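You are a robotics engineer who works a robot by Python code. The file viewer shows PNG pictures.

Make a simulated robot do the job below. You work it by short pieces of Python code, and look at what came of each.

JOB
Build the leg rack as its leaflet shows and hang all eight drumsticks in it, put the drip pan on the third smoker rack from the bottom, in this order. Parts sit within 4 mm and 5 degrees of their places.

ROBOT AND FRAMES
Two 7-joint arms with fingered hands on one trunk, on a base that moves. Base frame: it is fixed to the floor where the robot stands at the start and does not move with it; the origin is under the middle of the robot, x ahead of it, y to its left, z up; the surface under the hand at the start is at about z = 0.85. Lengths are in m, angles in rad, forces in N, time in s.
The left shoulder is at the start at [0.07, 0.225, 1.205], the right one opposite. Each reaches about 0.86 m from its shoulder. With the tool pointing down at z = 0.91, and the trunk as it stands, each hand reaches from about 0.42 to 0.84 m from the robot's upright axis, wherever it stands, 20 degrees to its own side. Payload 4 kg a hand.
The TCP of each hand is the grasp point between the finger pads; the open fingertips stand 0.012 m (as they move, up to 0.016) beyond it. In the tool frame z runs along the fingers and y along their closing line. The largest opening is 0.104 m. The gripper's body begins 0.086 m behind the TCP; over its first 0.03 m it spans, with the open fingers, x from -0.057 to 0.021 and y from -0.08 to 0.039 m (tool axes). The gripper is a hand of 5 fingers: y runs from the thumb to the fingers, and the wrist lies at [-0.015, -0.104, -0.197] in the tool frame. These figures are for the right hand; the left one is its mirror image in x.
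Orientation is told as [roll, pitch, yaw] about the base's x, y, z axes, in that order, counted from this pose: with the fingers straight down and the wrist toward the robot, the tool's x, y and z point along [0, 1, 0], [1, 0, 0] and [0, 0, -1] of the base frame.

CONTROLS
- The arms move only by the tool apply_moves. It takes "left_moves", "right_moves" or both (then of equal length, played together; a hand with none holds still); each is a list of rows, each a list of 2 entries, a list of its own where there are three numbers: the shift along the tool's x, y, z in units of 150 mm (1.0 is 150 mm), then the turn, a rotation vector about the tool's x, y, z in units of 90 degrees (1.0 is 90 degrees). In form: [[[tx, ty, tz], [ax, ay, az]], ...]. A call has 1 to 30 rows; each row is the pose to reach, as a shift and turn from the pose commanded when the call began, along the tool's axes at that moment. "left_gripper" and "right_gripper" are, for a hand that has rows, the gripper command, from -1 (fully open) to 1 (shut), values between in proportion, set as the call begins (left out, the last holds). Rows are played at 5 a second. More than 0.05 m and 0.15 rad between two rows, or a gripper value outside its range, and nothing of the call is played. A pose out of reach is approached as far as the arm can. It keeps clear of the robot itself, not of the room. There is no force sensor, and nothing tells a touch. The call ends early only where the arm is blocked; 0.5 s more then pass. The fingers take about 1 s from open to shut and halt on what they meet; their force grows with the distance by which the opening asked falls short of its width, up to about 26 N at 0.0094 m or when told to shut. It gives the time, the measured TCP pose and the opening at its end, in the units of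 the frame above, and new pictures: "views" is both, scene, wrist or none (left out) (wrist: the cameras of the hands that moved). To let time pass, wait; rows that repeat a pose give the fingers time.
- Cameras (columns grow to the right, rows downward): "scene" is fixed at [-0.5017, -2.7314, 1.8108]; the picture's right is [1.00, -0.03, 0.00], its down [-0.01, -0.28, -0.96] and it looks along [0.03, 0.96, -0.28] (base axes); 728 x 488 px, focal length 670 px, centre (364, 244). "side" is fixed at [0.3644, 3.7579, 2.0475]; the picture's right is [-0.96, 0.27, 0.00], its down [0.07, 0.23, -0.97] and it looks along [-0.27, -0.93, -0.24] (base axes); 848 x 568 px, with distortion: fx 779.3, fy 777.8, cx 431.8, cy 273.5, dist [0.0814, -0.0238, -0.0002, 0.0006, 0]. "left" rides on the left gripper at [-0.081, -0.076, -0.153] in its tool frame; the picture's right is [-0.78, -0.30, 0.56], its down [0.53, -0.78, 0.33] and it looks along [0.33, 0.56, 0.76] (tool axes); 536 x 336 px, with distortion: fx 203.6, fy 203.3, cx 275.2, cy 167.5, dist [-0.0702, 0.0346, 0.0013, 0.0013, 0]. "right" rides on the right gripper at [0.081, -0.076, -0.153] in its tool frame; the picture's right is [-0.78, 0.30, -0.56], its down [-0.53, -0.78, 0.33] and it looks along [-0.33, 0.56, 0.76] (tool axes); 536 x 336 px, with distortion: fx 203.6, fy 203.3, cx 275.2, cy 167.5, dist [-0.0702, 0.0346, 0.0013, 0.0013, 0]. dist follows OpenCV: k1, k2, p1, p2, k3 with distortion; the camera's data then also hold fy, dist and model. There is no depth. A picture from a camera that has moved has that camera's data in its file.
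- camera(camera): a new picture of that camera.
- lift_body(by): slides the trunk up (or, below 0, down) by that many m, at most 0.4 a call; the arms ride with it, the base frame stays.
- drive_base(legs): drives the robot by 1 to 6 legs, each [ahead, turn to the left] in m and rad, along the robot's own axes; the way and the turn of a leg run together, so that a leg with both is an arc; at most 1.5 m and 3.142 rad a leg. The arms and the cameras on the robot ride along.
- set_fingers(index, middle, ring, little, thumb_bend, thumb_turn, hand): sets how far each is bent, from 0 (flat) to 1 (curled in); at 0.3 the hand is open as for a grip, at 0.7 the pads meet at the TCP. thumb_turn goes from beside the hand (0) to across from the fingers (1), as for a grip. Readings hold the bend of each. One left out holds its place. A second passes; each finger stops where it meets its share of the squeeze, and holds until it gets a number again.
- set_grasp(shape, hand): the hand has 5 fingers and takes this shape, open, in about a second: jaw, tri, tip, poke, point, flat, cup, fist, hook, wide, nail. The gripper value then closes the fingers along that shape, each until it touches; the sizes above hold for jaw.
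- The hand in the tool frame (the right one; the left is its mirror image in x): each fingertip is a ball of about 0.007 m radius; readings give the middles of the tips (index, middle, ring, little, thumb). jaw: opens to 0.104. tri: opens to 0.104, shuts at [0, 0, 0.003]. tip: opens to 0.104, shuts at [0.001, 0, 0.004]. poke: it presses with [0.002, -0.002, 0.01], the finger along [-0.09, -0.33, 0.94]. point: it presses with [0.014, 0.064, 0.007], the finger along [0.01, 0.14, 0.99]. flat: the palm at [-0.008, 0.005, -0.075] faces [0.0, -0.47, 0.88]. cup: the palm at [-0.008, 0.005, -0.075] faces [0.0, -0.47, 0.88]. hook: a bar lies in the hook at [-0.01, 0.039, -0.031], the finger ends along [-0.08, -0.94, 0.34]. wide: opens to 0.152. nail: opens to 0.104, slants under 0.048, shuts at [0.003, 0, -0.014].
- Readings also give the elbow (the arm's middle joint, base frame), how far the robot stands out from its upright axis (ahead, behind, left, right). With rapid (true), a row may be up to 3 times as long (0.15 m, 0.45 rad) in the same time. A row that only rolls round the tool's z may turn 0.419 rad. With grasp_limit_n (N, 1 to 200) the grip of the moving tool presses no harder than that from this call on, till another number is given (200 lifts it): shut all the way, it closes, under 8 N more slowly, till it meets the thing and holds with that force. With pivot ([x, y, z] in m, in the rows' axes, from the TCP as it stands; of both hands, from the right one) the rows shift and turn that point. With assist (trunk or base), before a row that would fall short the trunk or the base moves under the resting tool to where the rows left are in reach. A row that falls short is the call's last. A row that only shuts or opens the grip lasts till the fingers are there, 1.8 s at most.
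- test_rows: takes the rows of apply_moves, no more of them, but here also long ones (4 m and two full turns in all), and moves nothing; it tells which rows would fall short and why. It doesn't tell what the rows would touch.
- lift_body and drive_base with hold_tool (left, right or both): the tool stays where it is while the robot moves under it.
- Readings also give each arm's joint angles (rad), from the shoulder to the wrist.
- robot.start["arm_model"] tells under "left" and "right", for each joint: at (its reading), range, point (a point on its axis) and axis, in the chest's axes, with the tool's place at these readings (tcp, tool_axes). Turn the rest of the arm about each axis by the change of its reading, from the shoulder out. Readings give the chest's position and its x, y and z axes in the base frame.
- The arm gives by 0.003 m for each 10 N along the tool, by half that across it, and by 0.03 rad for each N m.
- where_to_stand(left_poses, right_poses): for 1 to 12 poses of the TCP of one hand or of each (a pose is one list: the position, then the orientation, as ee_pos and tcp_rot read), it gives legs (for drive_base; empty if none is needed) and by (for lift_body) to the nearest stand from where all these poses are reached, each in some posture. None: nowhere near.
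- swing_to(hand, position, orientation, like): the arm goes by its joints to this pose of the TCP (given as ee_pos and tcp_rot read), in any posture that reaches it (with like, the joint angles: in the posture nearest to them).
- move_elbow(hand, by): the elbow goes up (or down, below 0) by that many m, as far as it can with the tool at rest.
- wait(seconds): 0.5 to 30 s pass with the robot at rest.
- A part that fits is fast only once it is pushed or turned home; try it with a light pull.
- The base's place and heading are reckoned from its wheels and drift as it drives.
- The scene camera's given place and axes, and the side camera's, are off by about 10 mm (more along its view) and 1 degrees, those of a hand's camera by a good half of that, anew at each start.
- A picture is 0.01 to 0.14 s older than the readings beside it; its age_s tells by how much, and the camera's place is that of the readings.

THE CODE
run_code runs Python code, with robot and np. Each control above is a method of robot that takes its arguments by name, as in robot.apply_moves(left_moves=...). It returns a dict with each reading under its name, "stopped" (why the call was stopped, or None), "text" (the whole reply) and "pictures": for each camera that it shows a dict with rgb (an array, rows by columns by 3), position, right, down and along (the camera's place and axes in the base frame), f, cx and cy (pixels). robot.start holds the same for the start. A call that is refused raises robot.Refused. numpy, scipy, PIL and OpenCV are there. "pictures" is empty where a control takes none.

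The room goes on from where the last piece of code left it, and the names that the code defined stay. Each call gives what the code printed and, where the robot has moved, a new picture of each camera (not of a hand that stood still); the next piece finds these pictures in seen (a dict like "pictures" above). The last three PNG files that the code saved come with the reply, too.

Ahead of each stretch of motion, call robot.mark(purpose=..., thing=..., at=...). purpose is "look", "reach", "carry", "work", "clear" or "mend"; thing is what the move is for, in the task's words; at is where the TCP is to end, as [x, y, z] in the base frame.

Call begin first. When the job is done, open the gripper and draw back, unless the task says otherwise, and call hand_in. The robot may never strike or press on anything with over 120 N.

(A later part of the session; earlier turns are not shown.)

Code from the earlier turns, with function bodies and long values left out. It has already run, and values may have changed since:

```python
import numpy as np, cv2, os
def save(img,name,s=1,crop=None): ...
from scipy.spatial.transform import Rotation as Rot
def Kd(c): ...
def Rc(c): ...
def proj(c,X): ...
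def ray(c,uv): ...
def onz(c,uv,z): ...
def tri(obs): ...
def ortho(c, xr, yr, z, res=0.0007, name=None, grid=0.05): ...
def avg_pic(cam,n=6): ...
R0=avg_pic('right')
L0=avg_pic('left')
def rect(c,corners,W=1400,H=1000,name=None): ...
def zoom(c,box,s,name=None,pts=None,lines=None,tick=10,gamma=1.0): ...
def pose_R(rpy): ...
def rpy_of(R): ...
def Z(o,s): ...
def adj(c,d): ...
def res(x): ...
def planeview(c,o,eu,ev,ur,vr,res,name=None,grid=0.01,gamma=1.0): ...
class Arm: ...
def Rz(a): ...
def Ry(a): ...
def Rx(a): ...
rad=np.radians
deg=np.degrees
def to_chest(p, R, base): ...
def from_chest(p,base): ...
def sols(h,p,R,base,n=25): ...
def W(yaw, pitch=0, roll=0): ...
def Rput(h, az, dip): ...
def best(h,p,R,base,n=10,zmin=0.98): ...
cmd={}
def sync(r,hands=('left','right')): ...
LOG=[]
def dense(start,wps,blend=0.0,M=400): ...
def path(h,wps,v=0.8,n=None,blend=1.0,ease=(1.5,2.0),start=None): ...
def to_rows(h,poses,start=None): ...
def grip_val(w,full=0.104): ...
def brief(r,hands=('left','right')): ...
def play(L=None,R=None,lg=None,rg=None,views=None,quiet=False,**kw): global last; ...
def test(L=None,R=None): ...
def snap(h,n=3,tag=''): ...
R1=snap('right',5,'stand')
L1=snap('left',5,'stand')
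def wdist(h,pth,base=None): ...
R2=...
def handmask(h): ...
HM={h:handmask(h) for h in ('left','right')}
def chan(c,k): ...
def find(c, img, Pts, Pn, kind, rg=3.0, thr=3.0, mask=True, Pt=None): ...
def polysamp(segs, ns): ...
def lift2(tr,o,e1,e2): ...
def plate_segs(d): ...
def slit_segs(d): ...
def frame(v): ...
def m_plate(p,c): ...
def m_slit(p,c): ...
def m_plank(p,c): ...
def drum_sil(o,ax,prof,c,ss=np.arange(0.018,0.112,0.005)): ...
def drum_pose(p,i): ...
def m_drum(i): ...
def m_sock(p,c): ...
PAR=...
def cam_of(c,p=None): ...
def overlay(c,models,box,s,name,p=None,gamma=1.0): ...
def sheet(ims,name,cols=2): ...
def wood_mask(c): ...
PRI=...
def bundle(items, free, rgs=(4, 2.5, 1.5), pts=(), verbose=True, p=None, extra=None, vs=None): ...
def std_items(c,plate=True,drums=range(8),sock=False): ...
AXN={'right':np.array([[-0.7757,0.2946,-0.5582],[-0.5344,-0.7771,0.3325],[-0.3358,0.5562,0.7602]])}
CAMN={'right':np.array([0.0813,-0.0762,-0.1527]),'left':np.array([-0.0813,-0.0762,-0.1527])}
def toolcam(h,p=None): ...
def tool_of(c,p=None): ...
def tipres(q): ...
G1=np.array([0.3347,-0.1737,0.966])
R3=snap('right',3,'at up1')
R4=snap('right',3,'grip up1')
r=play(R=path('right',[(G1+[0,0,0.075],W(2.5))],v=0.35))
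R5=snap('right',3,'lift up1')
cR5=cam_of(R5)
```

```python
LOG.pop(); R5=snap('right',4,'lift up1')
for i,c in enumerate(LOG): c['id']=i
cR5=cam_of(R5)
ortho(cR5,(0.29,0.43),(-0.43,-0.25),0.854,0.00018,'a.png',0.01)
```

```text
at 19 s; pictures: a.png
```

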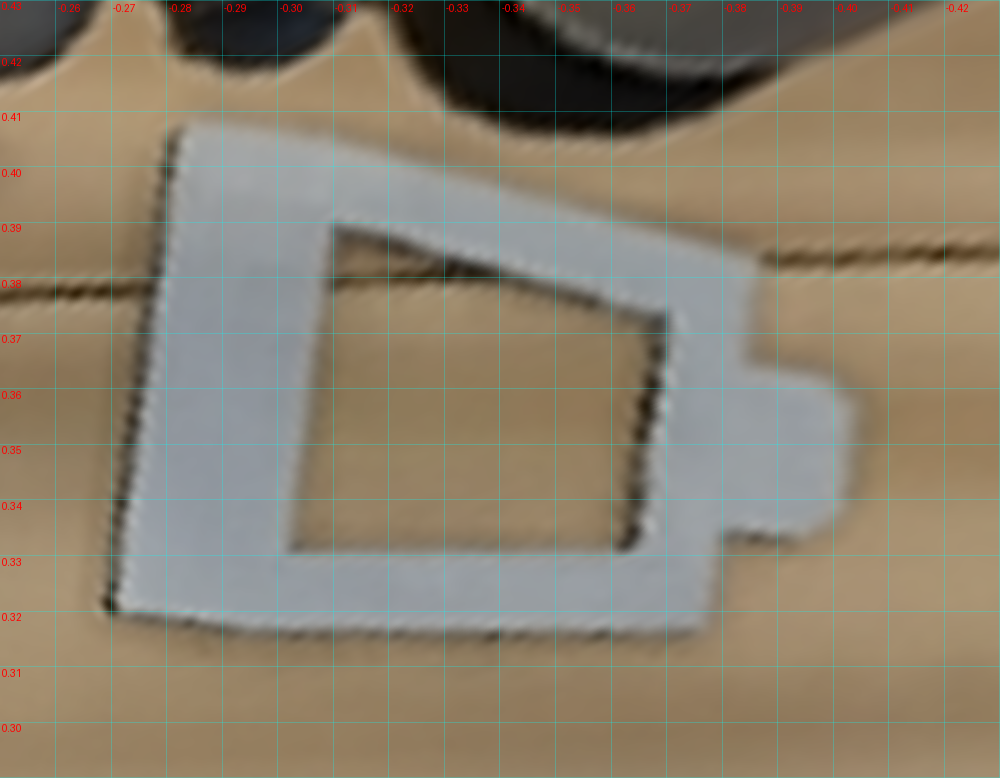

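```python
# upright: local y = width, z = length, x = thickness
def up_segs(d):
    wb,hb,ws,hs,wt,ht,w0,h0,w1,h1=d
    S=[((-wb,0),(wb,0)),((wb,0),(wb,hb)),((wb,hb),(ws,hs)),((ws,hs),(wt,hs)),((wt,hs),(wt,ht-0.008)),((0.009,ht),(-0.009,ht)),((-wt,ht-0.008),(-wt,hs)),((-wt,hs),(-ws,hs)),((-ws,hs),(-wb,hb)),((-wb,hb),(-wb,0)),
       ((w0,h0),(-w0,h0)),((-w0,h0),(-w1,h1)),((-w1,h1),(w1,h1)),((w1,h1),(w0,h0))]
    return polysamp(S,[14,3,12,3,2,3,2,3,12,3,8,8,6,8])
def up_model(o,R,d,c,sel=None,th=0.0015):
    A,Bn,T=lift2(up_segs(d),o,R[:,1],R[:,2])
    v=c['position']-A; face=np.sign(v@R[:,0]); side=((Bn-A)*v).sum(1)>0
    off=(np.where(side,-1,1)*face*th)[:,None]*R[:,0]
    out=[A+off,Bn+off,T+off]
    return out if sel is None else [x[sel] for x in out]
PAR['upd']=np.array([45,22,34,106,15.5,127,29.5,30,21.2,91])/1000.; PRI['upd']=(PAR['upd'].copy(),np.ones(10)*0.001)
UPL=up_segs(PAR['upd'])[0]
def m_upflat(p,c):
    x,y,yaw=p['uflat']; ez=np.array([np.cos(yaw),np.sin(yaw),0]); exx=np.array([0,0,1.]); R=np.stack([exx,np.cross(ez,exx),ez],1)
    return up_model(np.array([x,y,p['table'][0]+0.0015]),R,p['upd'],c)
def m_up(key,sel=None): return lambda p,c: up_model(*frame(p[key]),p['upd'],c,sel)
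PAR['uflat']=np.array([0.364,-0.2768,np.arctan2(-0.992,-0.126)])
PAR['uF']=np.array([0.392,-0.1765,0.861,0.044]); PAR['uN']=np.array([0.3335,-0.179,0.861,0.044])
hi=UPL[:,1]>0.035
def tight(c,h='right'):
    I=c['rgb'].astype(float); m=HM[h].copy(); return m
views=[R0,R1,R2,R3,R5]; items=[]
for c in views: items+=std_items(c)
items+=std_items(L0,plate=False)+std_items(L1,plate=False,drums=[])
items+=[(R5,m_upflat,'rb','out',6,0.5,None)]+[(c,m_up('uF',hi),'rb','out',6,0.5,True) for c in (R2,R3,R5)]+[(c,m_up('uN',hi),'rb','out',6,0.5,True) for c in (R2,R3)]
bundle(items,['heR','odo','table','plate','uflat','uF','uN','upd']+['v%d'%c['id'] for c in views],rgs=(3,1.5),extra=tipres)
sheet([overlay(R3,[m_up('uF'),m_up('uN')],(190,130,330,260),5,None),overlay(R5,[m_up('uF'),m_upflat],(190,160,330,290),5,None)],'a.png')
for c in (R1,R2,R3,R5): print(((tool_of(c)[0]-c['cmd'][0])*1000).round(1),deg(Rot.from_matrix(tool_of(c)[1]@c['cmd'][1].T).as_rotvec()).round(2))
```

```text
{1: (156, 0.11), 2: (262, 0.14), 4: (213, 0.16), 5: (120, 0.14), 7: (229, 0.12), 0: (268, 0.18), 3: (23, 0.04)} []
heR [-0.0042  0.0025  0.0073  0.0002 -0.0003  0.013 ] sd [0.7 0.6 0.7 1.5 1.9 1.2]
odo [-0.0053  0.0015 -0.0064] sd [0.3 0.3 0.7]
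table [0.8511 0.0449 0.3665 0.1298] sd [0.7 0.7 0.4 0.2]
plate [ 0.5579 -0.2391  0.8742  0.0439] sd [0.6 0.3 0.7 2.2]
uflat [ 0.365  -0.2763 -1.7102] sd [0.7 0.7 4.6]
uF [ 0.3924 -0.1784  0.8591  0.0421] sd [1.3 0.8 2.1 9.9]
uN [ 0.3358 -0.1807  0.861   0.0474] sd [0.9 0.9 2.  7.4]
upd [0.045  0.0222 0.0334 0.1056 0.0151 0.1267 0.0306 0.0293 0.0222 0.0923] sd [0.3 1.  0.3 0.5 0.3 0.6 0.3 0.4 0.3 0.5]
v1 [ 0.0005  0.0003 -0.0002  0.0006 -0.0006  0.0004] sd [0.7 0.7 0.6 1.4 1.5 1.3]
v2 [ 0.0002  0.0003  0.0004 -0.0003 -0.0017  0.001 ] sd [0.6 0.6 0.6 1.4 1.4 1.1]
v4 [-0.0007 -0.0002 -0.      0.0019 -0.0001 -0.001 ] sd [0.6 0.6 0.6 1.4 1.4 1.2]
v5 [ 0.0003  0.0001  0.     -0.0026  0.0021  0.0009] sd [0.6 0.6 0.7 1.5 1.5 1.3]
v7 [-0.0005 -0.0005  0.0001  0.0002  0.0002 -0.0005] sd [0.6 0.6 0.6 1.4 1.4 1.2]
[-0.1 -0.4 -0.6] [-0.07  0.03  0.  ]
[-1.8  1.  -0.3] [-0.01  0.01  0.09]
[ 0.9 -0.  -1.5] [ 0.18 -0.04  0.23]
[ 0.3  0.6 -1.5] [ 0.06 -0.01  0.08]
at 19 s; pictures: a.png
```

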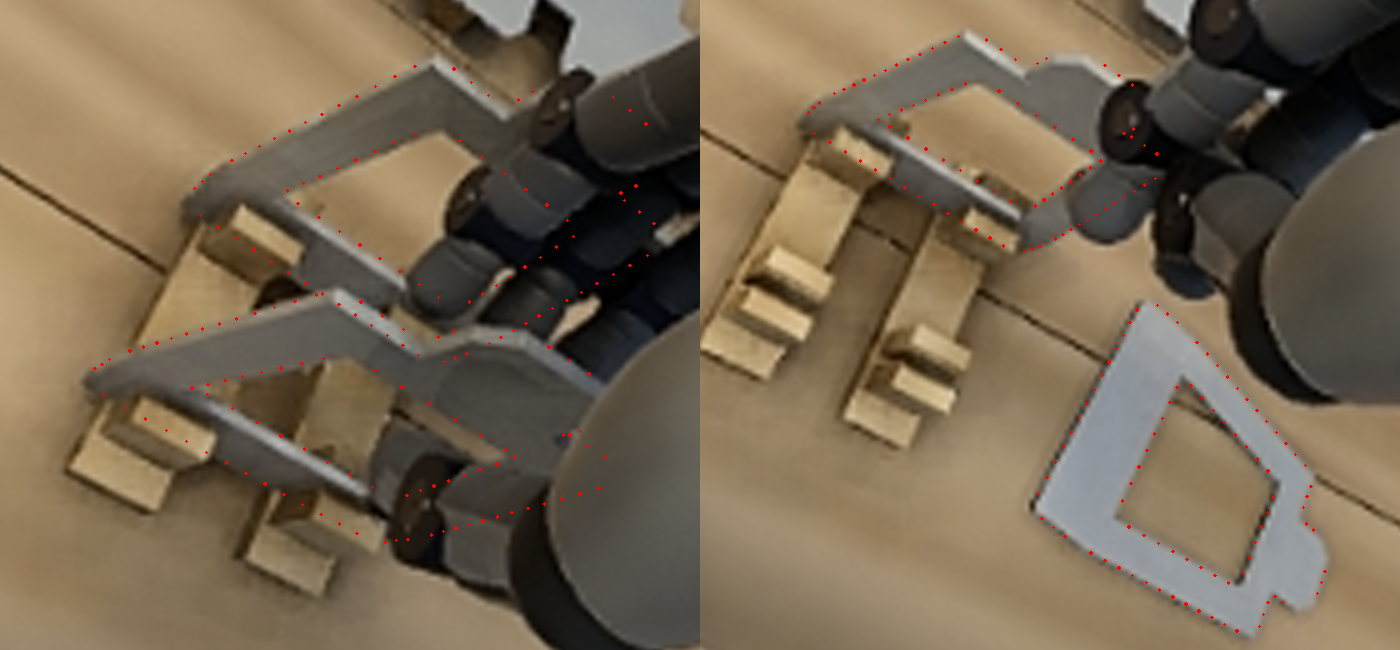

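```python
robot.mark(purpose='reach',thing='standing upright of the leg rack',at=[0.3925,-0.177,0.968])
r=robot.set_grasp(shape='tri',hand='right'); last=r; print(r['right_fingertips'],r['right_bend'])
r=play(R=path('right',[([0.3925,-0.177,1.03],W(2.5)),([0.3925,-0.177,1.01],W(2.5))],v=0.5),rg=grip_val(0.024),grasp_limit_n=7)
print(r['right_fingertips'],r['right_bend'])
R6=snap('right',3,'hover up2'); R6['id']=len(LOG)-1
overlay(R6,[m_up('uF')],(180,120,360,290),5,'a.png')
```

```text
[[0.0089, 0.0559, 0.0035], [-0.0098, 0.0559, 0.005], [-0.0233, -0.0088, -0.0519], [-0.0363, -0.0096, -0.0588], [-0.0002, -0.055, 0.0027]] [0.33, 0.32, 0.93, 0.94, 0.33, 0.98]
t 21.2 stopped None chest [0.1313, 0.2689, 1.3464] base [0.1272, 0.2723, 0.049]
  right pos [0.395, -0.1786, 1.0098] err mm [ 2.5 -1.6 -0.2] deg [ 0.  0. -0.] w 0.0293 q [1.126, 2.196, -1.957, 2.32, 0.67, -0.255, 0.698] elb [0.0626, -0.2397, 1.4179]
[[0.0088, 0.0196, 0.0038], [-0.0088, 0.0219, 0.0036], [-0.0243, -0.0071, -0.056], [-0.035, -0.0087, -0.0619], [-0.0002, -0.0206, 0.0023]] [0.6, 0.59, 0.95, 0.96, 0.59, 1.0]
at 21 s; pictures: scene, right, side, a.png
```

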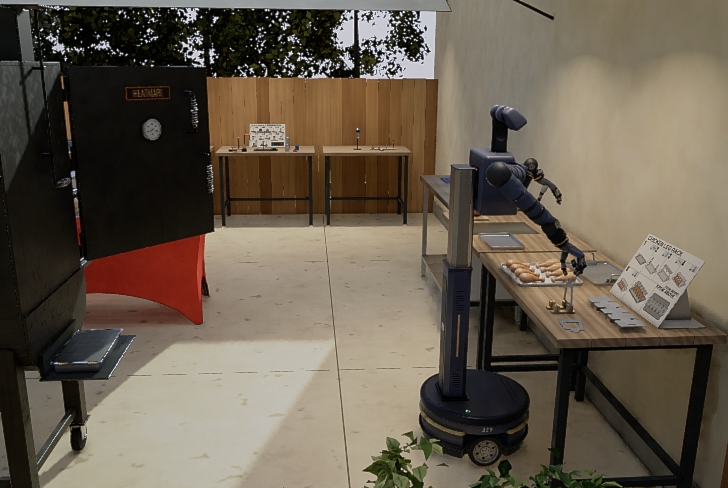

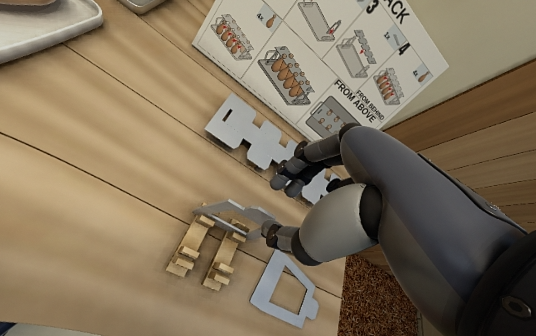

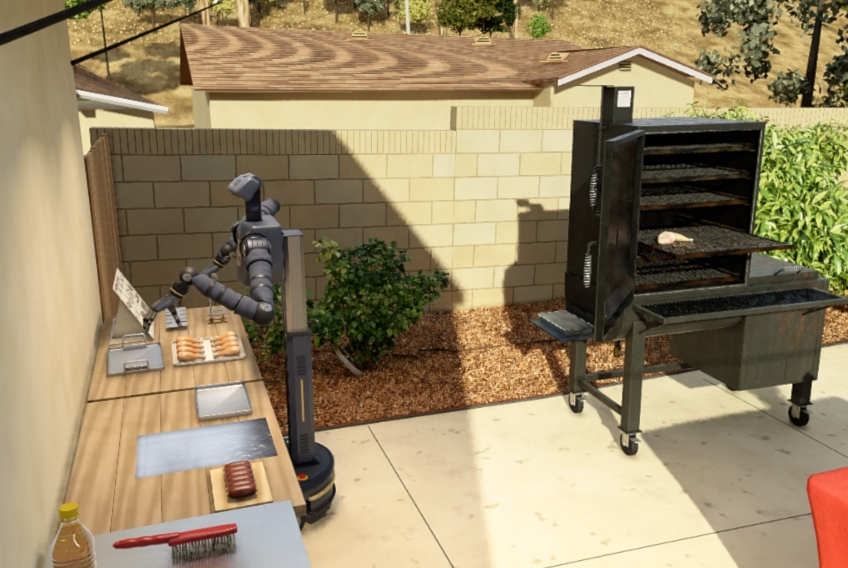

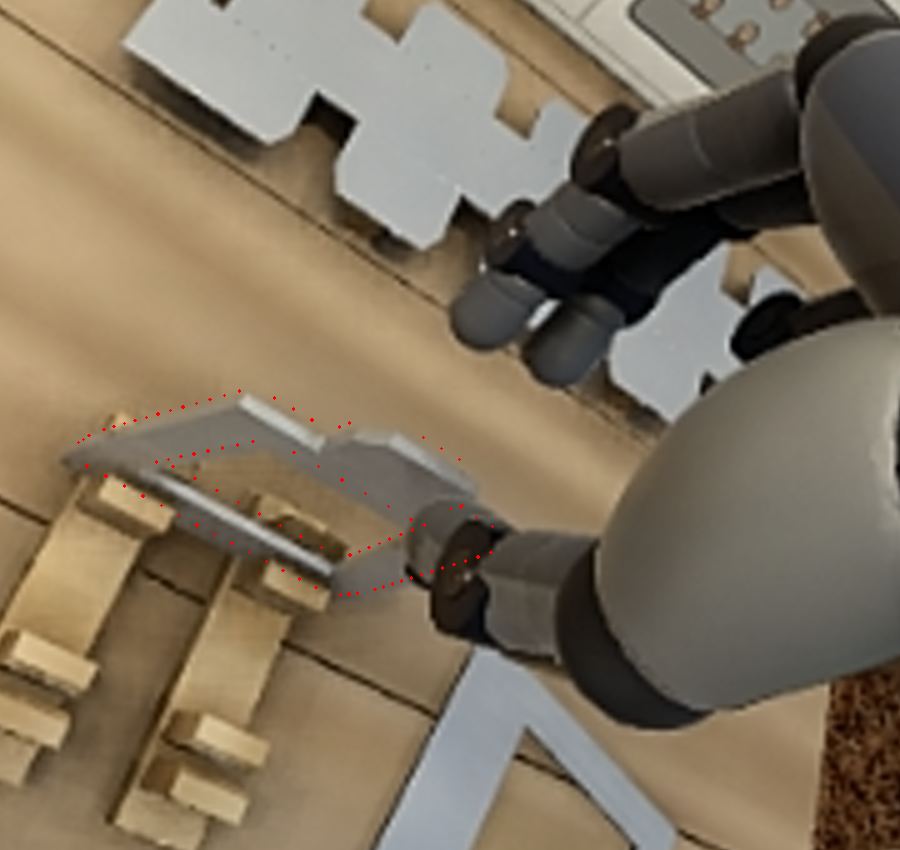

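```python
VS=np.array([.0015]*3+[.002]*3)
its=std_items(R6)+[(R6,m_upflat,'rb','out',6,0.5,True),(R6,m_up('uF',hi),'rb','out',6,0.5,True)]
it2=[i for i in items if i[0] in (R2,R3,R5)] if False else [i for i in items if i[0]['id'] in (4,5,7)]
bundle(its+it2,['uF','v%d'%R6['id'],'v4','v5','v7'],rgs=(4,2,1.5))
for c in (R1,R2,R3,R5,R6): print('fit-cmd',((tool_of(c)[0]-c['cmd'][0])*1000).round(1),'read-cmd',((c['read'][0]-c['cmd'][0])*1000).round(1),'given-cmd',((c['position']-c['cmd'][1]@CAMN['right']-c['cmd'][0])*1000).round(1),deg(Rot.from_matrix(tool_of(c)[1]@c['cmd'][1].T).as_rotvec()).round(2))
```

```text
{8: (165, 0.16), 4: (213, 0.17), 5: (121, 0.13), 7: (229, 0.12)} []
uF [ 0.3897 -0.177   0.8636  0.0496] sd [0.5 0.3 1.  5.4]
v8 [ 0.0007 -0.0007  0.0008  0.0001  0.0005  0.0005] sd [0.5 0.4 0.3 0.9 1.4 0.5]
v4 [-0.0007 -0.0001 -0.0001  0.002  -0.0003 -0.0012] sd [0.4 0.4 0.4 1.2 1.1 0.8]
v5 [ 0.0002 -0.0001 -0.0002 -0.0021  0.0019  0.0009] sd [0.4 0.4 0.6 1.4 1.3 0.8]
v7 [-0.0006 -0.0004  0.0001  0.0001 -0.     -0.0006] sd [0.4 0.4 0.3 0.9 1.1 0.5]
fit-cmd [-0.1 -0.4 -0.6] read-cmd [0. 0. 0.] given-cmd [-0.1  0.2 -0.4] [-0.07  0.03  0.  ]
fit-cmd [-1.9  1.  -0.2] read-cmd [-0.8  0.5 -0.6] given-cmd [-1.8  0.3  0. ] [-0.01  0.    0.07]
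fit-cmd [ 0.8  0.2 -1.3] read-cmd [ 0.2 -0.3 -0.8] given-cmd [ 0.4 -0.5 -1.5] [ 0.16 -0.03  0.2 ]
fit-cmd [ 0.2  0.6 -1.5] read-cmd [ 1.1 -1.6 -0.8] given-cmd [-0.1 -0.3 -1.2] [ 0.06 -0.02  0.08]
fit-cmd [ 1.4  0.9 -0.4] read-cmd [ 2.5 -1.6 -0.2] given-cmd [ 0.3  0.9 -0.2] [0.09 0.09 0.11]
at 21 s; pictures: none, as the robot has not moved
```

```python
G2=np.array([0.3897,-0.1777,0.971])
r=play(R=path('right',[(G2,W(2.5))],v=0.3),quiet=True)
r=play(R=[cmd['right']],rg=1.0,grasp_limit_n=7)
print(r['right_fingertips'],r['right_bend'])
R7=snap('right',3,'grip up2'); R7['id']=len(LOG)-1
overlay(R7,[m_up('uF')],(180,140,340,270),6,'a.png')
```

```text
t 24.0 stopped None chest [0.1314, 0.2687, 1.3463] base [0.1272, 0.2723, 0.049]
  right pos [0.3906, -0.1787, 0.9687] err mm [ 0.9 -1.  -2.3] deg [ 0.  -0.1 -0. ] w 0.0001 q [1.325, 2.155, -2.189, 2.246, 0.531, -0.267, 0.731] elb [0.0612, -0.2446, 1.3756]
[[0.0088, 0.0061, 0.0042], [-0.0093, 0.0062, 0.0037], [-0.0254, -0.007, -0.0563], [-0.0362, -0.0079, -0.0629], [-0.0003, -0.009, 0.0034]] [0.7, 0.7, 0.96, 0.97, 0.69, 1.0]
at 24 s; pictures: scene, right, side, a.png
```

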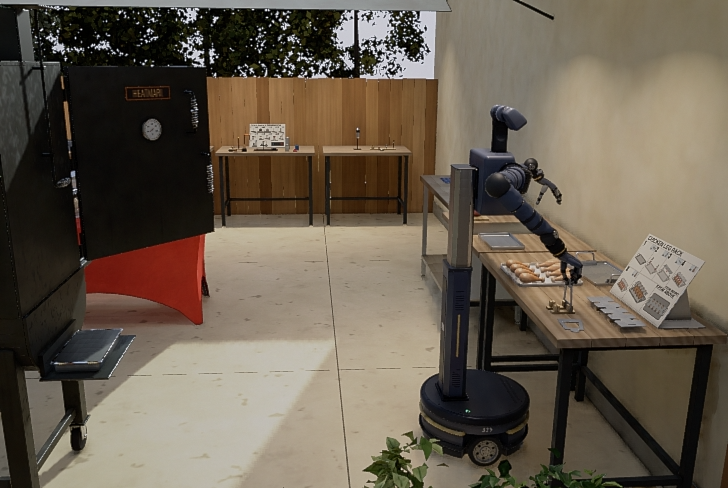

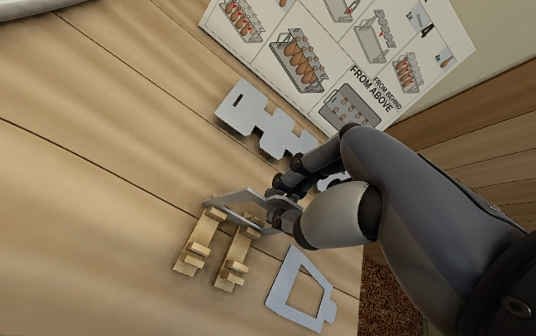

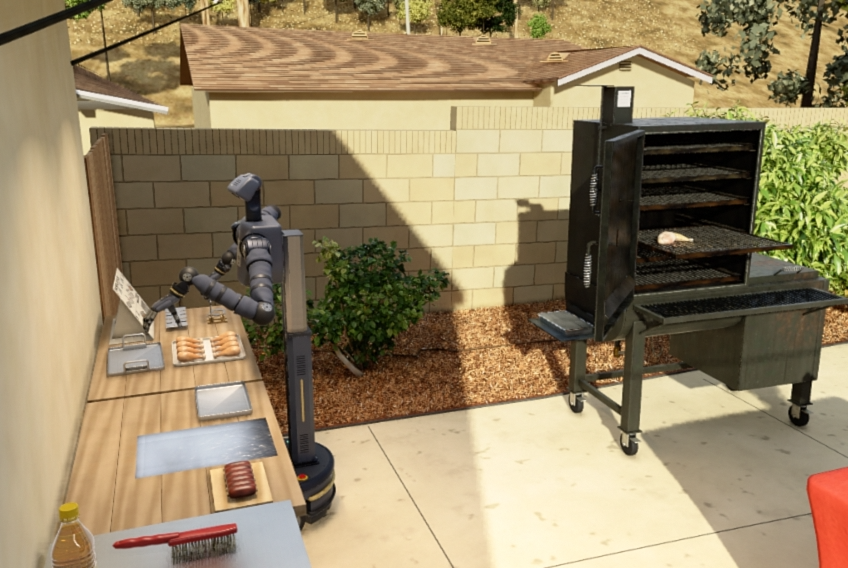

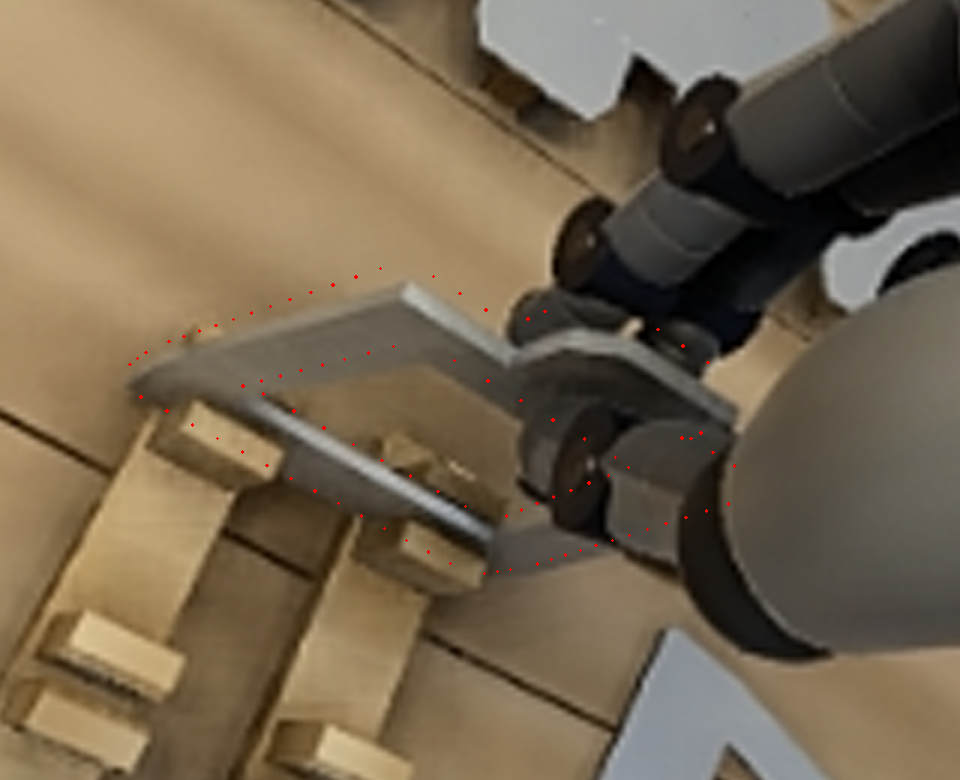

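```python
robot.mark(purpose='carry',thing='upright into the right socket of the drip pan',at=[0.725,0.156,0.963])
t0=np.array(last['right_fingertips'])
r=play(R=path('right',[(G2+[0,0,0.016],W(2.5))],n=3),quiet=True)
t1=np.array(r['right_fingertips']); print(((t1-t0)*1000)[[0,1,4]])
if np.abs(t1-t0)[[0,1,4]].max()<0.0015:
    r=play(R=path('right',[(G2+[0,0,0.07],W(2.5))],n=7))
    print(r['right_fingertips'])
R8=snap('right',3,'lift up2'); R8['id']=len(LOG)-1
sheet([zoom(c,(180,160,310,260),5.5) for c in (R7,R8)],'a.png')
```

```text
[[ 0.6 -1.2 -0.1]
 [ 0.   0.   0. ]
 [ 0.5  1.   0. ]]
t 26.8 stopped None chest [0.1314, 0.2687, 1.3464] base [0.1272, 0.2723, 0.049]
  right pos [0.3901, -0.1799, 1.0389] err mm [ 0.4 -2.2 -2.1] deg [ 0.  -0.1 -0. ] w 0.0001 q [0.948, 2.255, -1.784, 2.363, 0.756, -0.195, 0.695] elb [0.0652, -0.2262, 1.4552]
[[0.0094, 0.0049, 0.0041], [-0.0093, 0.0062, 0.0037], [-0.0252, -0.0046, -0.0658], [-0.0365, -0.0052, -0.07], [0.0002, -0.008, 0.0034]]
at 27 s; pictures: scene, right, side, a.png
```

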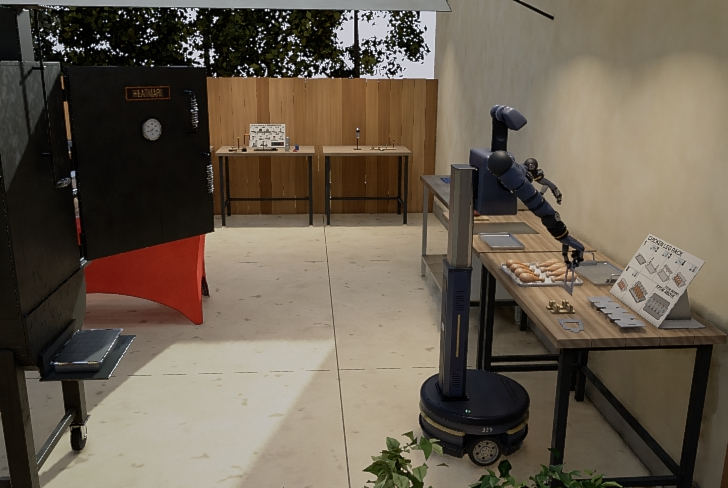

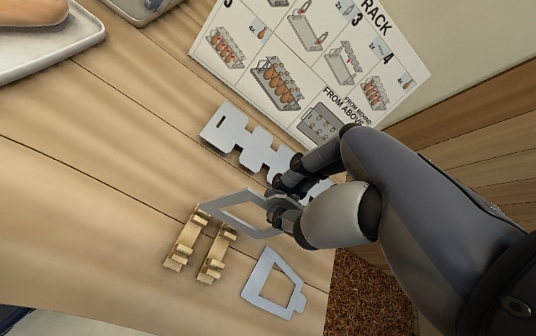

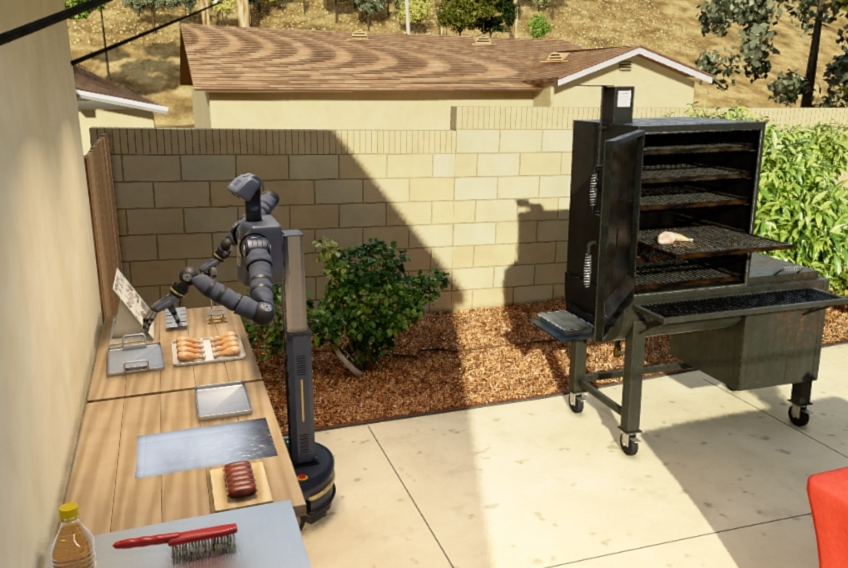

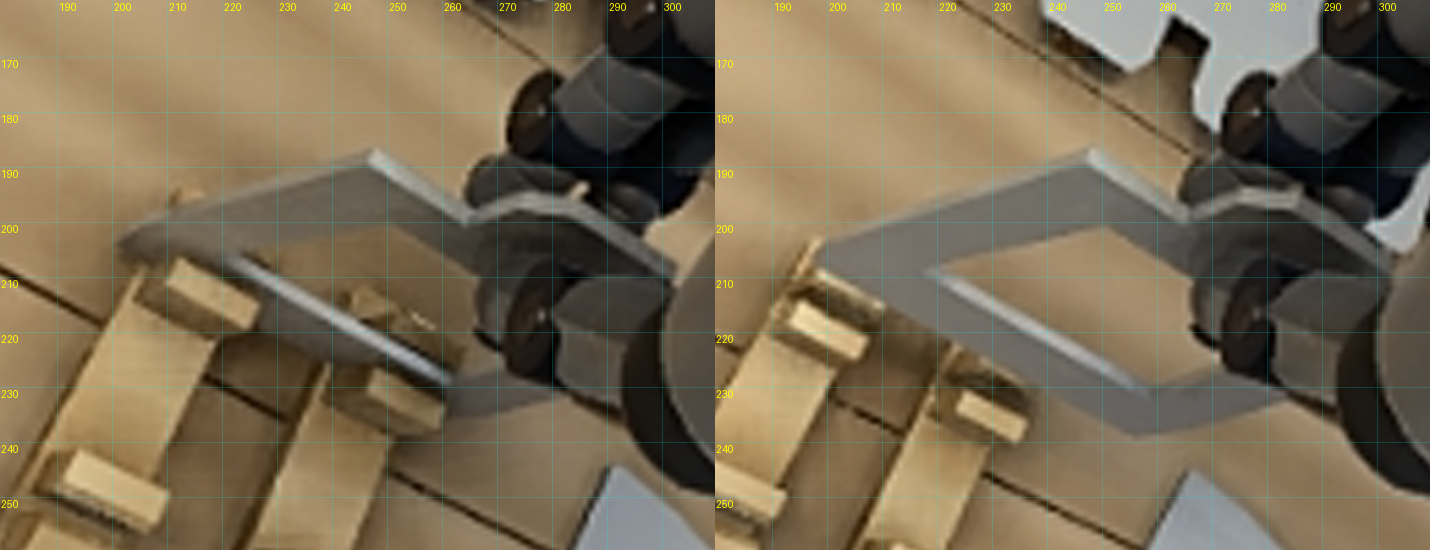

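```python
def toolview(c):
    h=c['h']; return dict(position=CAMN[h],right=AXN[h][0],down=AXN[h][1],along=AXN[h][2],f=203.6,fy=203.3,cx=275.2,cy=167.5,dist=R0['dist'],h=h,tag='tool',id=1000+c['id'],rgb=c['rgb'])
RU0=np.array([[0,1,0],[1,0,0],[0,0,-1.]]).T   # upright axes in the tool frame
def held_pose(v,R0_=RU0,piv=0.104):
    R=Rot.from_rotvec(v[3:]).as_matrix()@R0_; return v[:3]-piv*R[:,2],R
def m_held(key,sel=None): return lambda p,c: up_model(*held_pose(p[key]),p['upd'],c,sel)
PAR['hU']=np.array([0,-0.0012,0.0036,0.0,0.03,0]); PRI['hU']=(PAR['hU'].copy(),np.array([.003,.0007,.003,.1,.1,.1]))
def fingermask(h='right'):
    m=np.full((336,536),255,np.uint8)
    pol=np.array([(262,185),(275,165),(300,135),(345,115),(536,200),(536,336),(300,336),(288,236),(270,228),(262,218)])
    if h=='left': pol=np.c_[559-pol[:,0],pol[:,1]]
    cv2.fillPoly(m,[pol.astype(np.int32)],0); return m>0
FM=fingermask()
T8=toolview(R8)
bundle([(T8,m_held('hU'),'rb','out',6,0.4,FM)],['hU'],rgs=(6,3,1.5))
o,R=held_pose(PAR['hU']); print('bottom in tool',o,deg(PAR['hU'][3:]))
a=overlay(T8,[m_held('hU')],(185,170,310,255),6,None)
# sockets
PAR['pan']=np.array([0.712,0.304,0.874,rad(4.8)])
ims=[a]
for c,box in ((R1,(100,75,170,140)),(R1,(225,155,295,220)),(L0,(360,30,430,95)),(L0,(260,115,330,180)),(L1,(420,65,495,130)),(R0,(140,35,210,100))):
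    ims.append(overlay(c,[m_sock],box,6,None))
ims[0].save('a.png'); sheet(ims[1:],'b.png',3)
```

```text
{1010: (56, 0.21)} []
hU [-0.0005 -0.0017  0.0028  0.0412  0.0223 -0.0207] sd [0.4 0.4 1.  2.8 4.6 4.6]
bottom in tool [ 0.0018 -0.006   0.1067] [ 2.3632  1.2766 -1.186 ]
at 27 s; pictures: a.png, b.png
```

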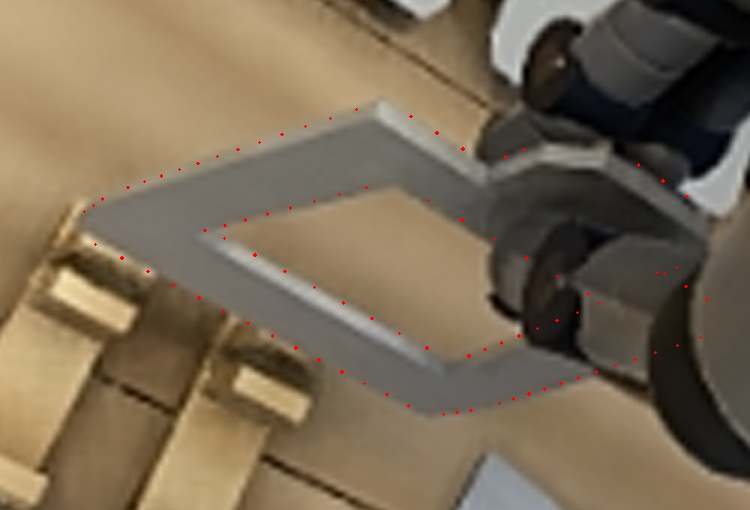

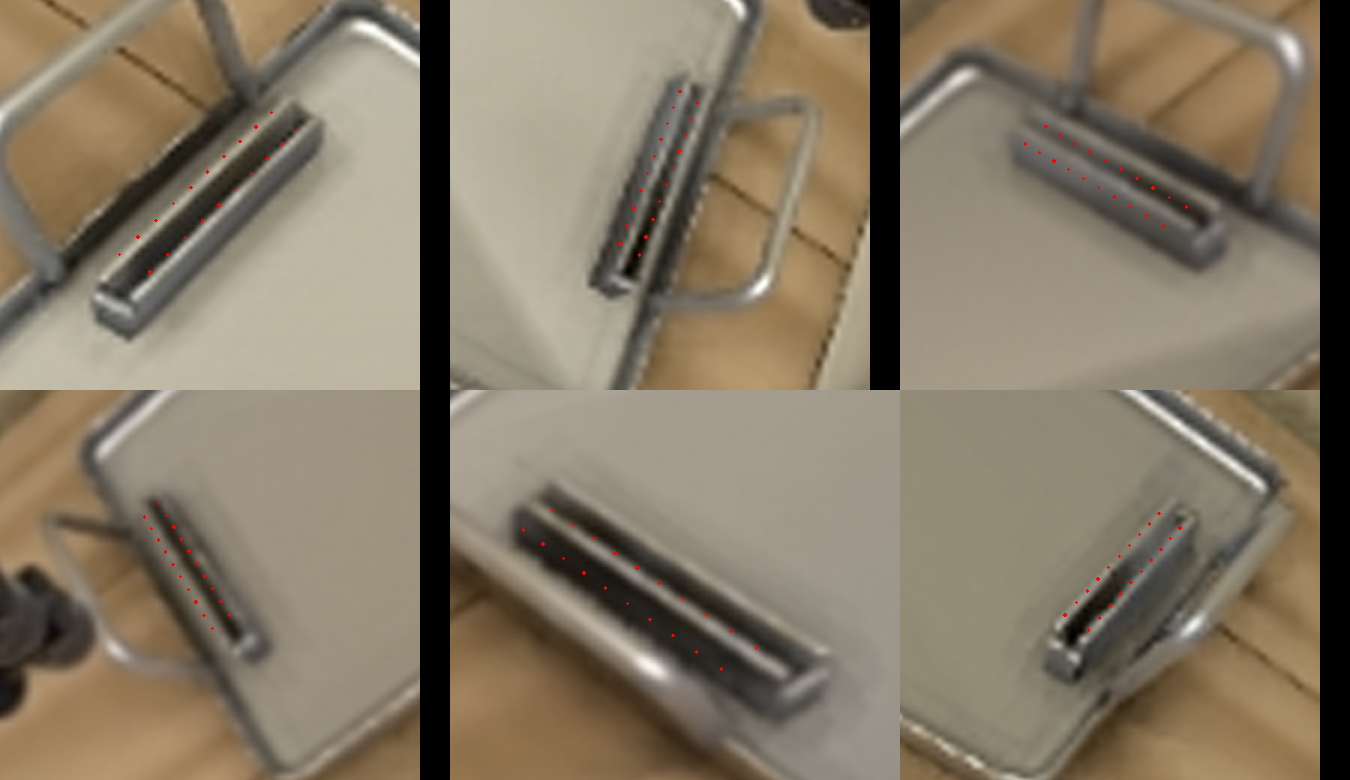

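```python
def sockpt(side,far,outer):
    def f(p):
        o,R=frame(p['pan']); sy,hw,hl=p['sock']; return o+R@[far*hl,side*(sy+outer*hw),0]
    return f
za=Z((75,60),10); zb=Z((225,140),10); zc=Z((420,65),6); zd_=Z((360,30),6); ze=Z((140,35),6)
SPTS=[(R1,sockpt(1,-1,1),za(412,640),.7),(R1,sockpt(1,-1,-1),za(462,665),.7),(R1,sockpt(1,1,1),za(735,318),.7),(R1,sockpt(1,1,-1),za(780,348),.7),
(R1,sockpt(-1,-1,-1),zb(272,615),.7),(R1,sockpt(-1,-1,1),zb(312,628),.7),(R1,sockpt(-1,1,-1),zb(397,285),.7),(R1,sockpt(-1,1,1),zb(432,297),.7),
(L1,sockpt(1,1,1),zc(72,113),.7),(L1,sockpt(1,1,-1),zc(105,97),.7),(L1,sockpt(1,-1,1),zc(338,305),.7),(L1,sockpt(1,-1,-1),zc(372,275),.7),
(L0,sockpt(-1,-1,-1),zd_(305,243),.7),(L0,sockpt(-1,-1,1),zd_(320,220),.7),(L0,sockpt(-1,1,-1),zd_(122,133),1),
(R0,sockpt(-1,-1,-1),ze(155,253),.7),(R0,sockpt(-1,-1,1),ze(178,265),.7),(R0,sockpt(-1,1,-1),ze(277,113),.7),(R0,sockpt(-1,1,1),ze(295,123),.7)]
VS=np.array([.001]*3+[.0015]*3)
base_items=std_items(R0)+std_items(R1)+std_items(L0,plate=False)+std_items(L1,plate=False,drums=[])
bundle(base_items,['pan','sock','heL','v0','v1','v2','v3'],rgs=(1.5,),pts=SPTS,extra=tipres,verbose=['pan','sock'])
sk=[(c,m_sock,'g','bright',2,0.6,True) for c in (R0,R1,L0,L1)]
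bundle(base_items+sk,['pan','sock','heL','v0','v1','v2','v3'],rgs=(1.2,),pts=SPTS,extra=tipres)
def sock_pose(side):
    o,R=frame(PAR['pan']); return o+R@[0,side*PAR['sock'][0],0],R
print(sock_pose(-1)[0],sock_pose(1)[0])
```

```text
{1: (156, 0.1), 2: (262, 0.14), 0: (268, 0.18), 3: (23, 0.03)} [array([-0.1, -0.3]), array([-0.1,  0.1]), array([0.5, 0.6]), array([0.1, 0.3]), array([ 0.2, -0. ]), array([-0.6,  0.5]), array([ 0.6, -0.4]), array([-0.1,  0.2]), array([-0.2,  0.6]), array([-1.1,  0.1]), array([ 0. , -1.1]), array([0.5, 0.4]), array([-0.9, -1. ]), array([ 0.5, -0.3]), array([-0.8, -0.4]), array([-0.3, -0.6]), array([-0.3, -0.1]), array([-0.3,  0.5]), array([-0. ,  1.1])]
pan [0.709  0.3011 0.8747 0.0867] sd [0.8 0.4 1.1 2.7]
sock [0.1477 0.0043 0.0469] sd [0.4 0.3 0.4]
{1: (173, 0.1), 2: (289, 0.12), 0: (302, 0.17), 3: (23, 0.05)} [array([-1. , -0.9]), array([-0.5, -0.3]), array([-0.2,  0.1]), array([-0.2,  0. ]), array([ 0.2, -0. ]), array([-0.3,  0.7]), array([ 0.6, -0.4]), array([0.2, 0.4]), array([-0.3,  0.7]), array([-0.7, -0.1]), array([-0.1, -0.9]), array([0.9, 0.3]), array([-0.9, -1.5]), array([ 0.8, -1.1]), array([-0.9, -0.9]), array([-0.8, -1.4]), array([-0.4, -0.7]), array([-0.8, -0.2]), array([-0.1,  0.7])]
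pan [0.7076 0.3014 0.8774 0.0862] sd [0.6 0.2 0.6 2.5]
sock [0.1476 0.0047 0.0465] sd [0.2 0.1 0.4]
heL [-0.004  -0.0007  0.0006  0.008   0.004  -0.003 ] sd [1.1 0.9 1.  2.1 3.  1.8]
v0 [-0.0004 -0.0001 -0.0002 -0.0001  0.     -0.0004] sd [0.7 0.7 0.8 1.3 1.4 1.4]
v1 [ 0.0005  0.0003 -0.0002  0.0004 -0.0005  0.0005] sd [0.5 0.5 0.4 1.  1.1 0.9]
v2 [ 0.0002  0.0003  0.0003 -0.0002 -0.0019  0.001 ] sd [0.4 0.4 0.3 1.  0.9 0.5]
v3 [-0.0002  0.0001  0.0001  0.0003  0.0003  0.0003] sd [0.8 0.8 0.8 1.3 1.4 1.4]
[0.7203 0.1544 0.8774] [0.6949 0.4484 0.8774]
at 27 s; pictures: none, as the robot has not moved
```

```python
def tool_for(o_w,R_w,o_t,R_t):
    R=R_w@R_t.T; return o_w-R@o_t,R
def up_target(side,dz,key='hU'):
    o,Rs=sock_pose(side); Rw=np.stack([Rs[:,1],-Rs[:,0],Rs[:,2]],1)
    return tool_for(o+[0,0,dz],Rw,*held_pose(PAR[key]))
T=up_target(-1,0.012); print(T[0],deg(rpy_of(T[1])))
pth=path('right',[([0.50,-0.10,1.07],W(30)),([0.62,0.10,1.06],W(75)),(T[0]+[-0.01,0,0.03],T[1]),T],v=0.65,blend=1.5,ease=(2.5,3.5))
print(len(pth),wdist('right',pth).round(2))
t=test(R=pth); print(t)
if 'short' not in t:
    r=play(R=pth); print(r['right_fingertips'])
    R9=snap('right',4,'over sockR'); R9['id']=len(LOG)-1
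    zoom(R9,(170,150,310,270),8,'a.png')
```

```text
[0.7197 0.1559 0.9962] [-1.2528 -2.3761 93.7764]
21 [0.28 0.28 0.28 0.29 0.29 0.3  0.31 0.31 0.32 0.33 0.34 0.36 0.37 0.4  0.42 0.45 0.48 0.52 0.54 0.55 0.55]
every row is in reach
right fingertips at the last pose, as now bent (base frame): [[0.711, 0.158, 0.992], [0.728, 0.16, 0.992], [0.744, 0.149, 1.062], [0.756, 0.148, 1.066], [0.72, 0.146, 0.992]]
t 32.4 stopped None chest [0.1309, 0.2699, 1.3432] base [0.1272, 0.2723, 0.049]
  right pos [0.7203, 0.1523, 0.9948] err mm [ 0.6 -3.6 -1.4] deg [-0.1  0.  -0.2] w 0.0001 q [0.913, 0.534, -0.855, 1.22, 1.552, -1.349, -1.182] elb [0.4592, -0.0934, 1.1733]
[[0.0094, 0.0061, 0.0047], [-0.0095, 0.0057, 0.004], [-0.0252, -0.0046, -0.0658], [-0.0365, -0.0052, -0.07], [0.0002, -0.008, 0.0034]]
at 32 s; pictures: scene, right, side, a.png
```

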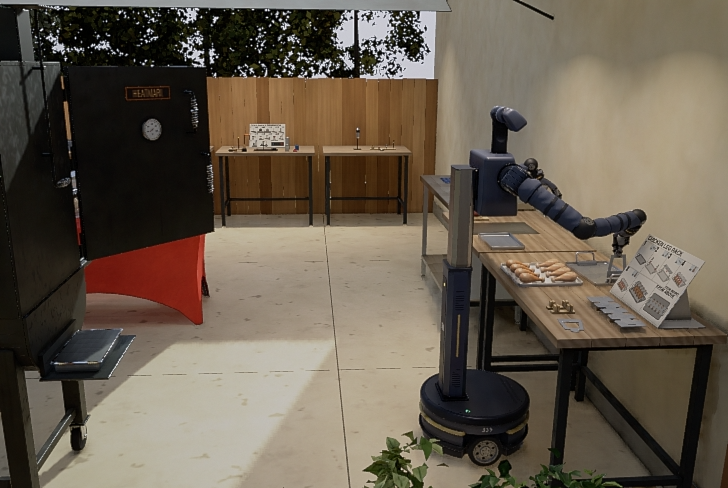

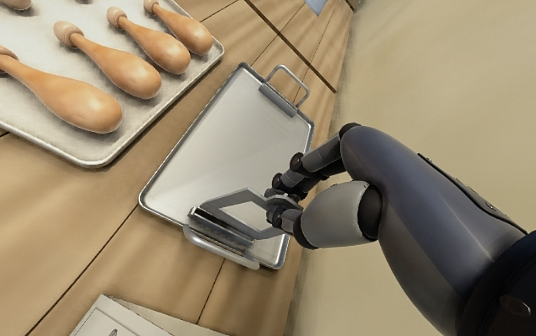

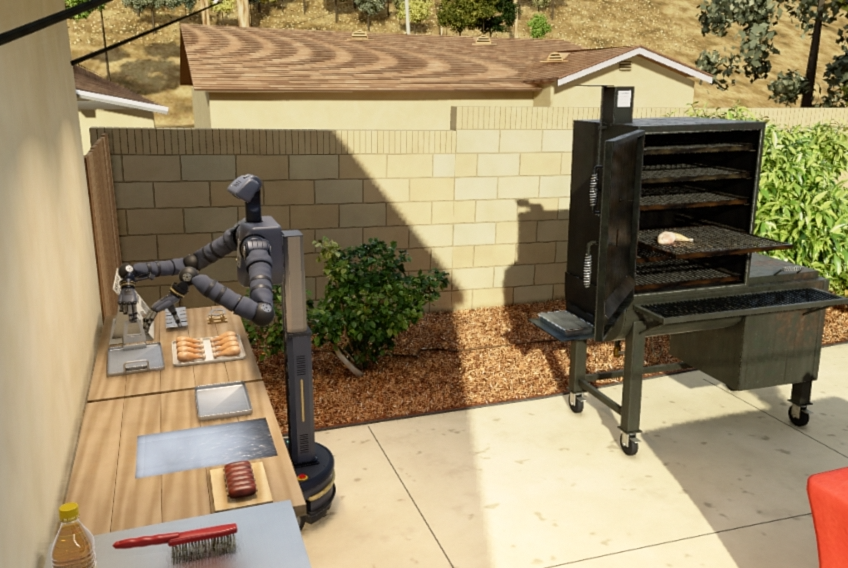

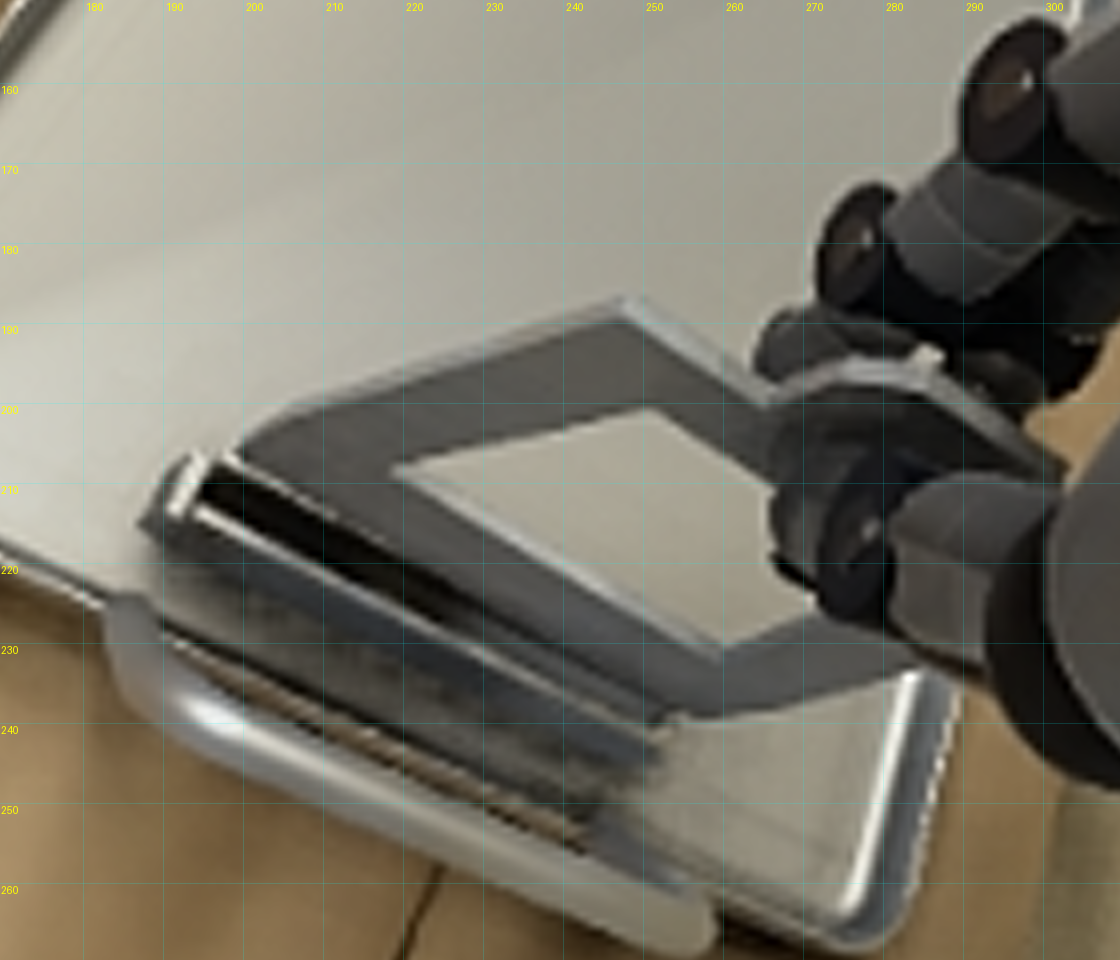

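```python
zf=Z((170,150),8)
def m_sockw(side,outer):
    def f(p,c):
        o,R=frame(p['pan']); sy,hw,hl=p['sock']; y=side*(sy+outer*hw)
        return lift2(polysamp([((-hl+0.003,y),(hl-0.003,y))],[16]),o,R[:,0],R[:,1])
    return f
def m_socke(side,far):
    def f(p,c):
        o,R=frame(p['pan']); sy,hw,hl=p['sock']
        return lift2(polysamp([((far*hl,side*sy-0.004),(far*hl,side*sy+0.004))],[3]),o,R[:,0],R[:,1])
    return f
P9=[(R9,sockpt(-1,-1,1),zf(180,508),.7),(R9,sockpt(-1,-1,-1),zf(205,452),.7),(R9,sockpt(-1,1,1),zf(655,738),.7)]
FREE=['pan','sock','heR','table','odo','v0','v1','v2','v3','v%d'%R9['id']]
bi=base_items+sk+std_items(R9,plate=False)
bundle(bi,FREE,rgs=(5,2),pts=SPTS+P9,extra=tipres,verbose=False)
e9=[(R9,m_sockw(-1,1),'g','bright',3,0.4,None),(R9,m_socke(-1,-1),'g','bright',3,0.4,None),(R9,m_socke(-1,1),'g','bright',3,0.4,None)]
bundle(bi+e9,FREE,rgs=(1.3,),pts=SPTS+P9,extra=tipres,verbose=['pan','sock','heR','table','v%d'%R9['id']])
T9=toolview(R9); sel=UPL[:,1]>0.005
bundle([(T8,m_held('hU'),'rb','out',6,0.4,FM)],['hU'],rgs=(1.5,))
def m_held_w(key,view,sel=None):
    def f(p,c):
        pt,Rt=tool_of(view,p); o,R=held_pose(p[key]); return up_model(pt+Rt@o,Rt@R,p['upd'],c,sel)
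    return f
overlay(R9,[m_sock,m_socke(-1,-1),m_socke(-1,1),m_held_w('hU',R9)],(180,180,295,255),10,'a.png')
def rel_to_sock(view,side,key='hU',hp=held_pose):
    pt,Rt=tool_of(view); o,R=hp(PAR[key]); os_,Rs=sock_pose(side); ow=pt+Rt@o; Rw=Rt@R
    print('bottom vs socket mm (along,across,up)',(Rs.T@(ow-os_)*1000).round(1),'rot deg',deg(Rot.from_matrix(Rs.T@Rw@np.stack([[0,1,0],[-1,0,0],[0,0,1]],1).T).as_rotvec()).round(2))
    return ow,Rw
ow,Rw=rel_to_sock(R9,-1)
print('fit-cmd',((tool_of(R9)[0]-R9['cmd'][0])*1000).round(1))
```

```text
{1: (176, 0.12), 2: (300, 0.13), 0: (307, 0.17), 3: (43, 0.08), 11: (176, 0.2)} [array([-0.5, -1.6]), array([-5.3, -4. ]), array([-0.5, -0.2]), array([-4.8, -3. ]), array([4.1, 1.1]), array([ 0.2, -0.1]), array([3.8, 1.3]), array([0.4, 0.2]), array([ 0.6, -0.2]), array([-4.7,  2.3]), array([ 0.4, -2.5]), array([-4.9,  2.3]), array([ 2.4, -5.4]), array([ 0.1, -1.7]), array([ 2.3, -4. ]), array([3.9, 0.7]), array([ 0.2, -1.2]), array([2.8, 2. ]), array([-0. ,  0.5]), array([-0.1, -0.8]), array([-3. ,  5.9]), array([0.8, 0.5])]
pan [0.7087 0.3014 0.877  0.0889] sd [0.5 0.2 0.5 2.2]
sock [0.1525 0.0002 0.0458] sd [0.2 0.1 0.3]
heR [-0.0038  0.0011  0.0078  0.0027 -0.0017  0.0141] sd [0.6 0.6 0.6 1.4 1.6 1.1]
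table [0.8512 0.0453 0.3666 0.1297] sd [0.6 0.6 0.2 0.2]
v11 [ 0.0011 -0.003   0.0006 -0.     -0.0013 -0.0008] sd [0.6 0.6 0.7 1.2 1.3 1.2]
{1010: (59, 0.27)} []
hU [-0.0001 -0.0011  0.0015  0.0419  0.0165 -0.0245] sd [0.4 0.4 1.  2.6 4.6 4.4]
bottom vs socket mm (along,across,up) [-1.1  4.2 12.3] rot deg [-0.18 -0.22 -0.01]
fit-cmd [ 0.5 -1.  -1.4]
at 32 s; pictures: a.png
```

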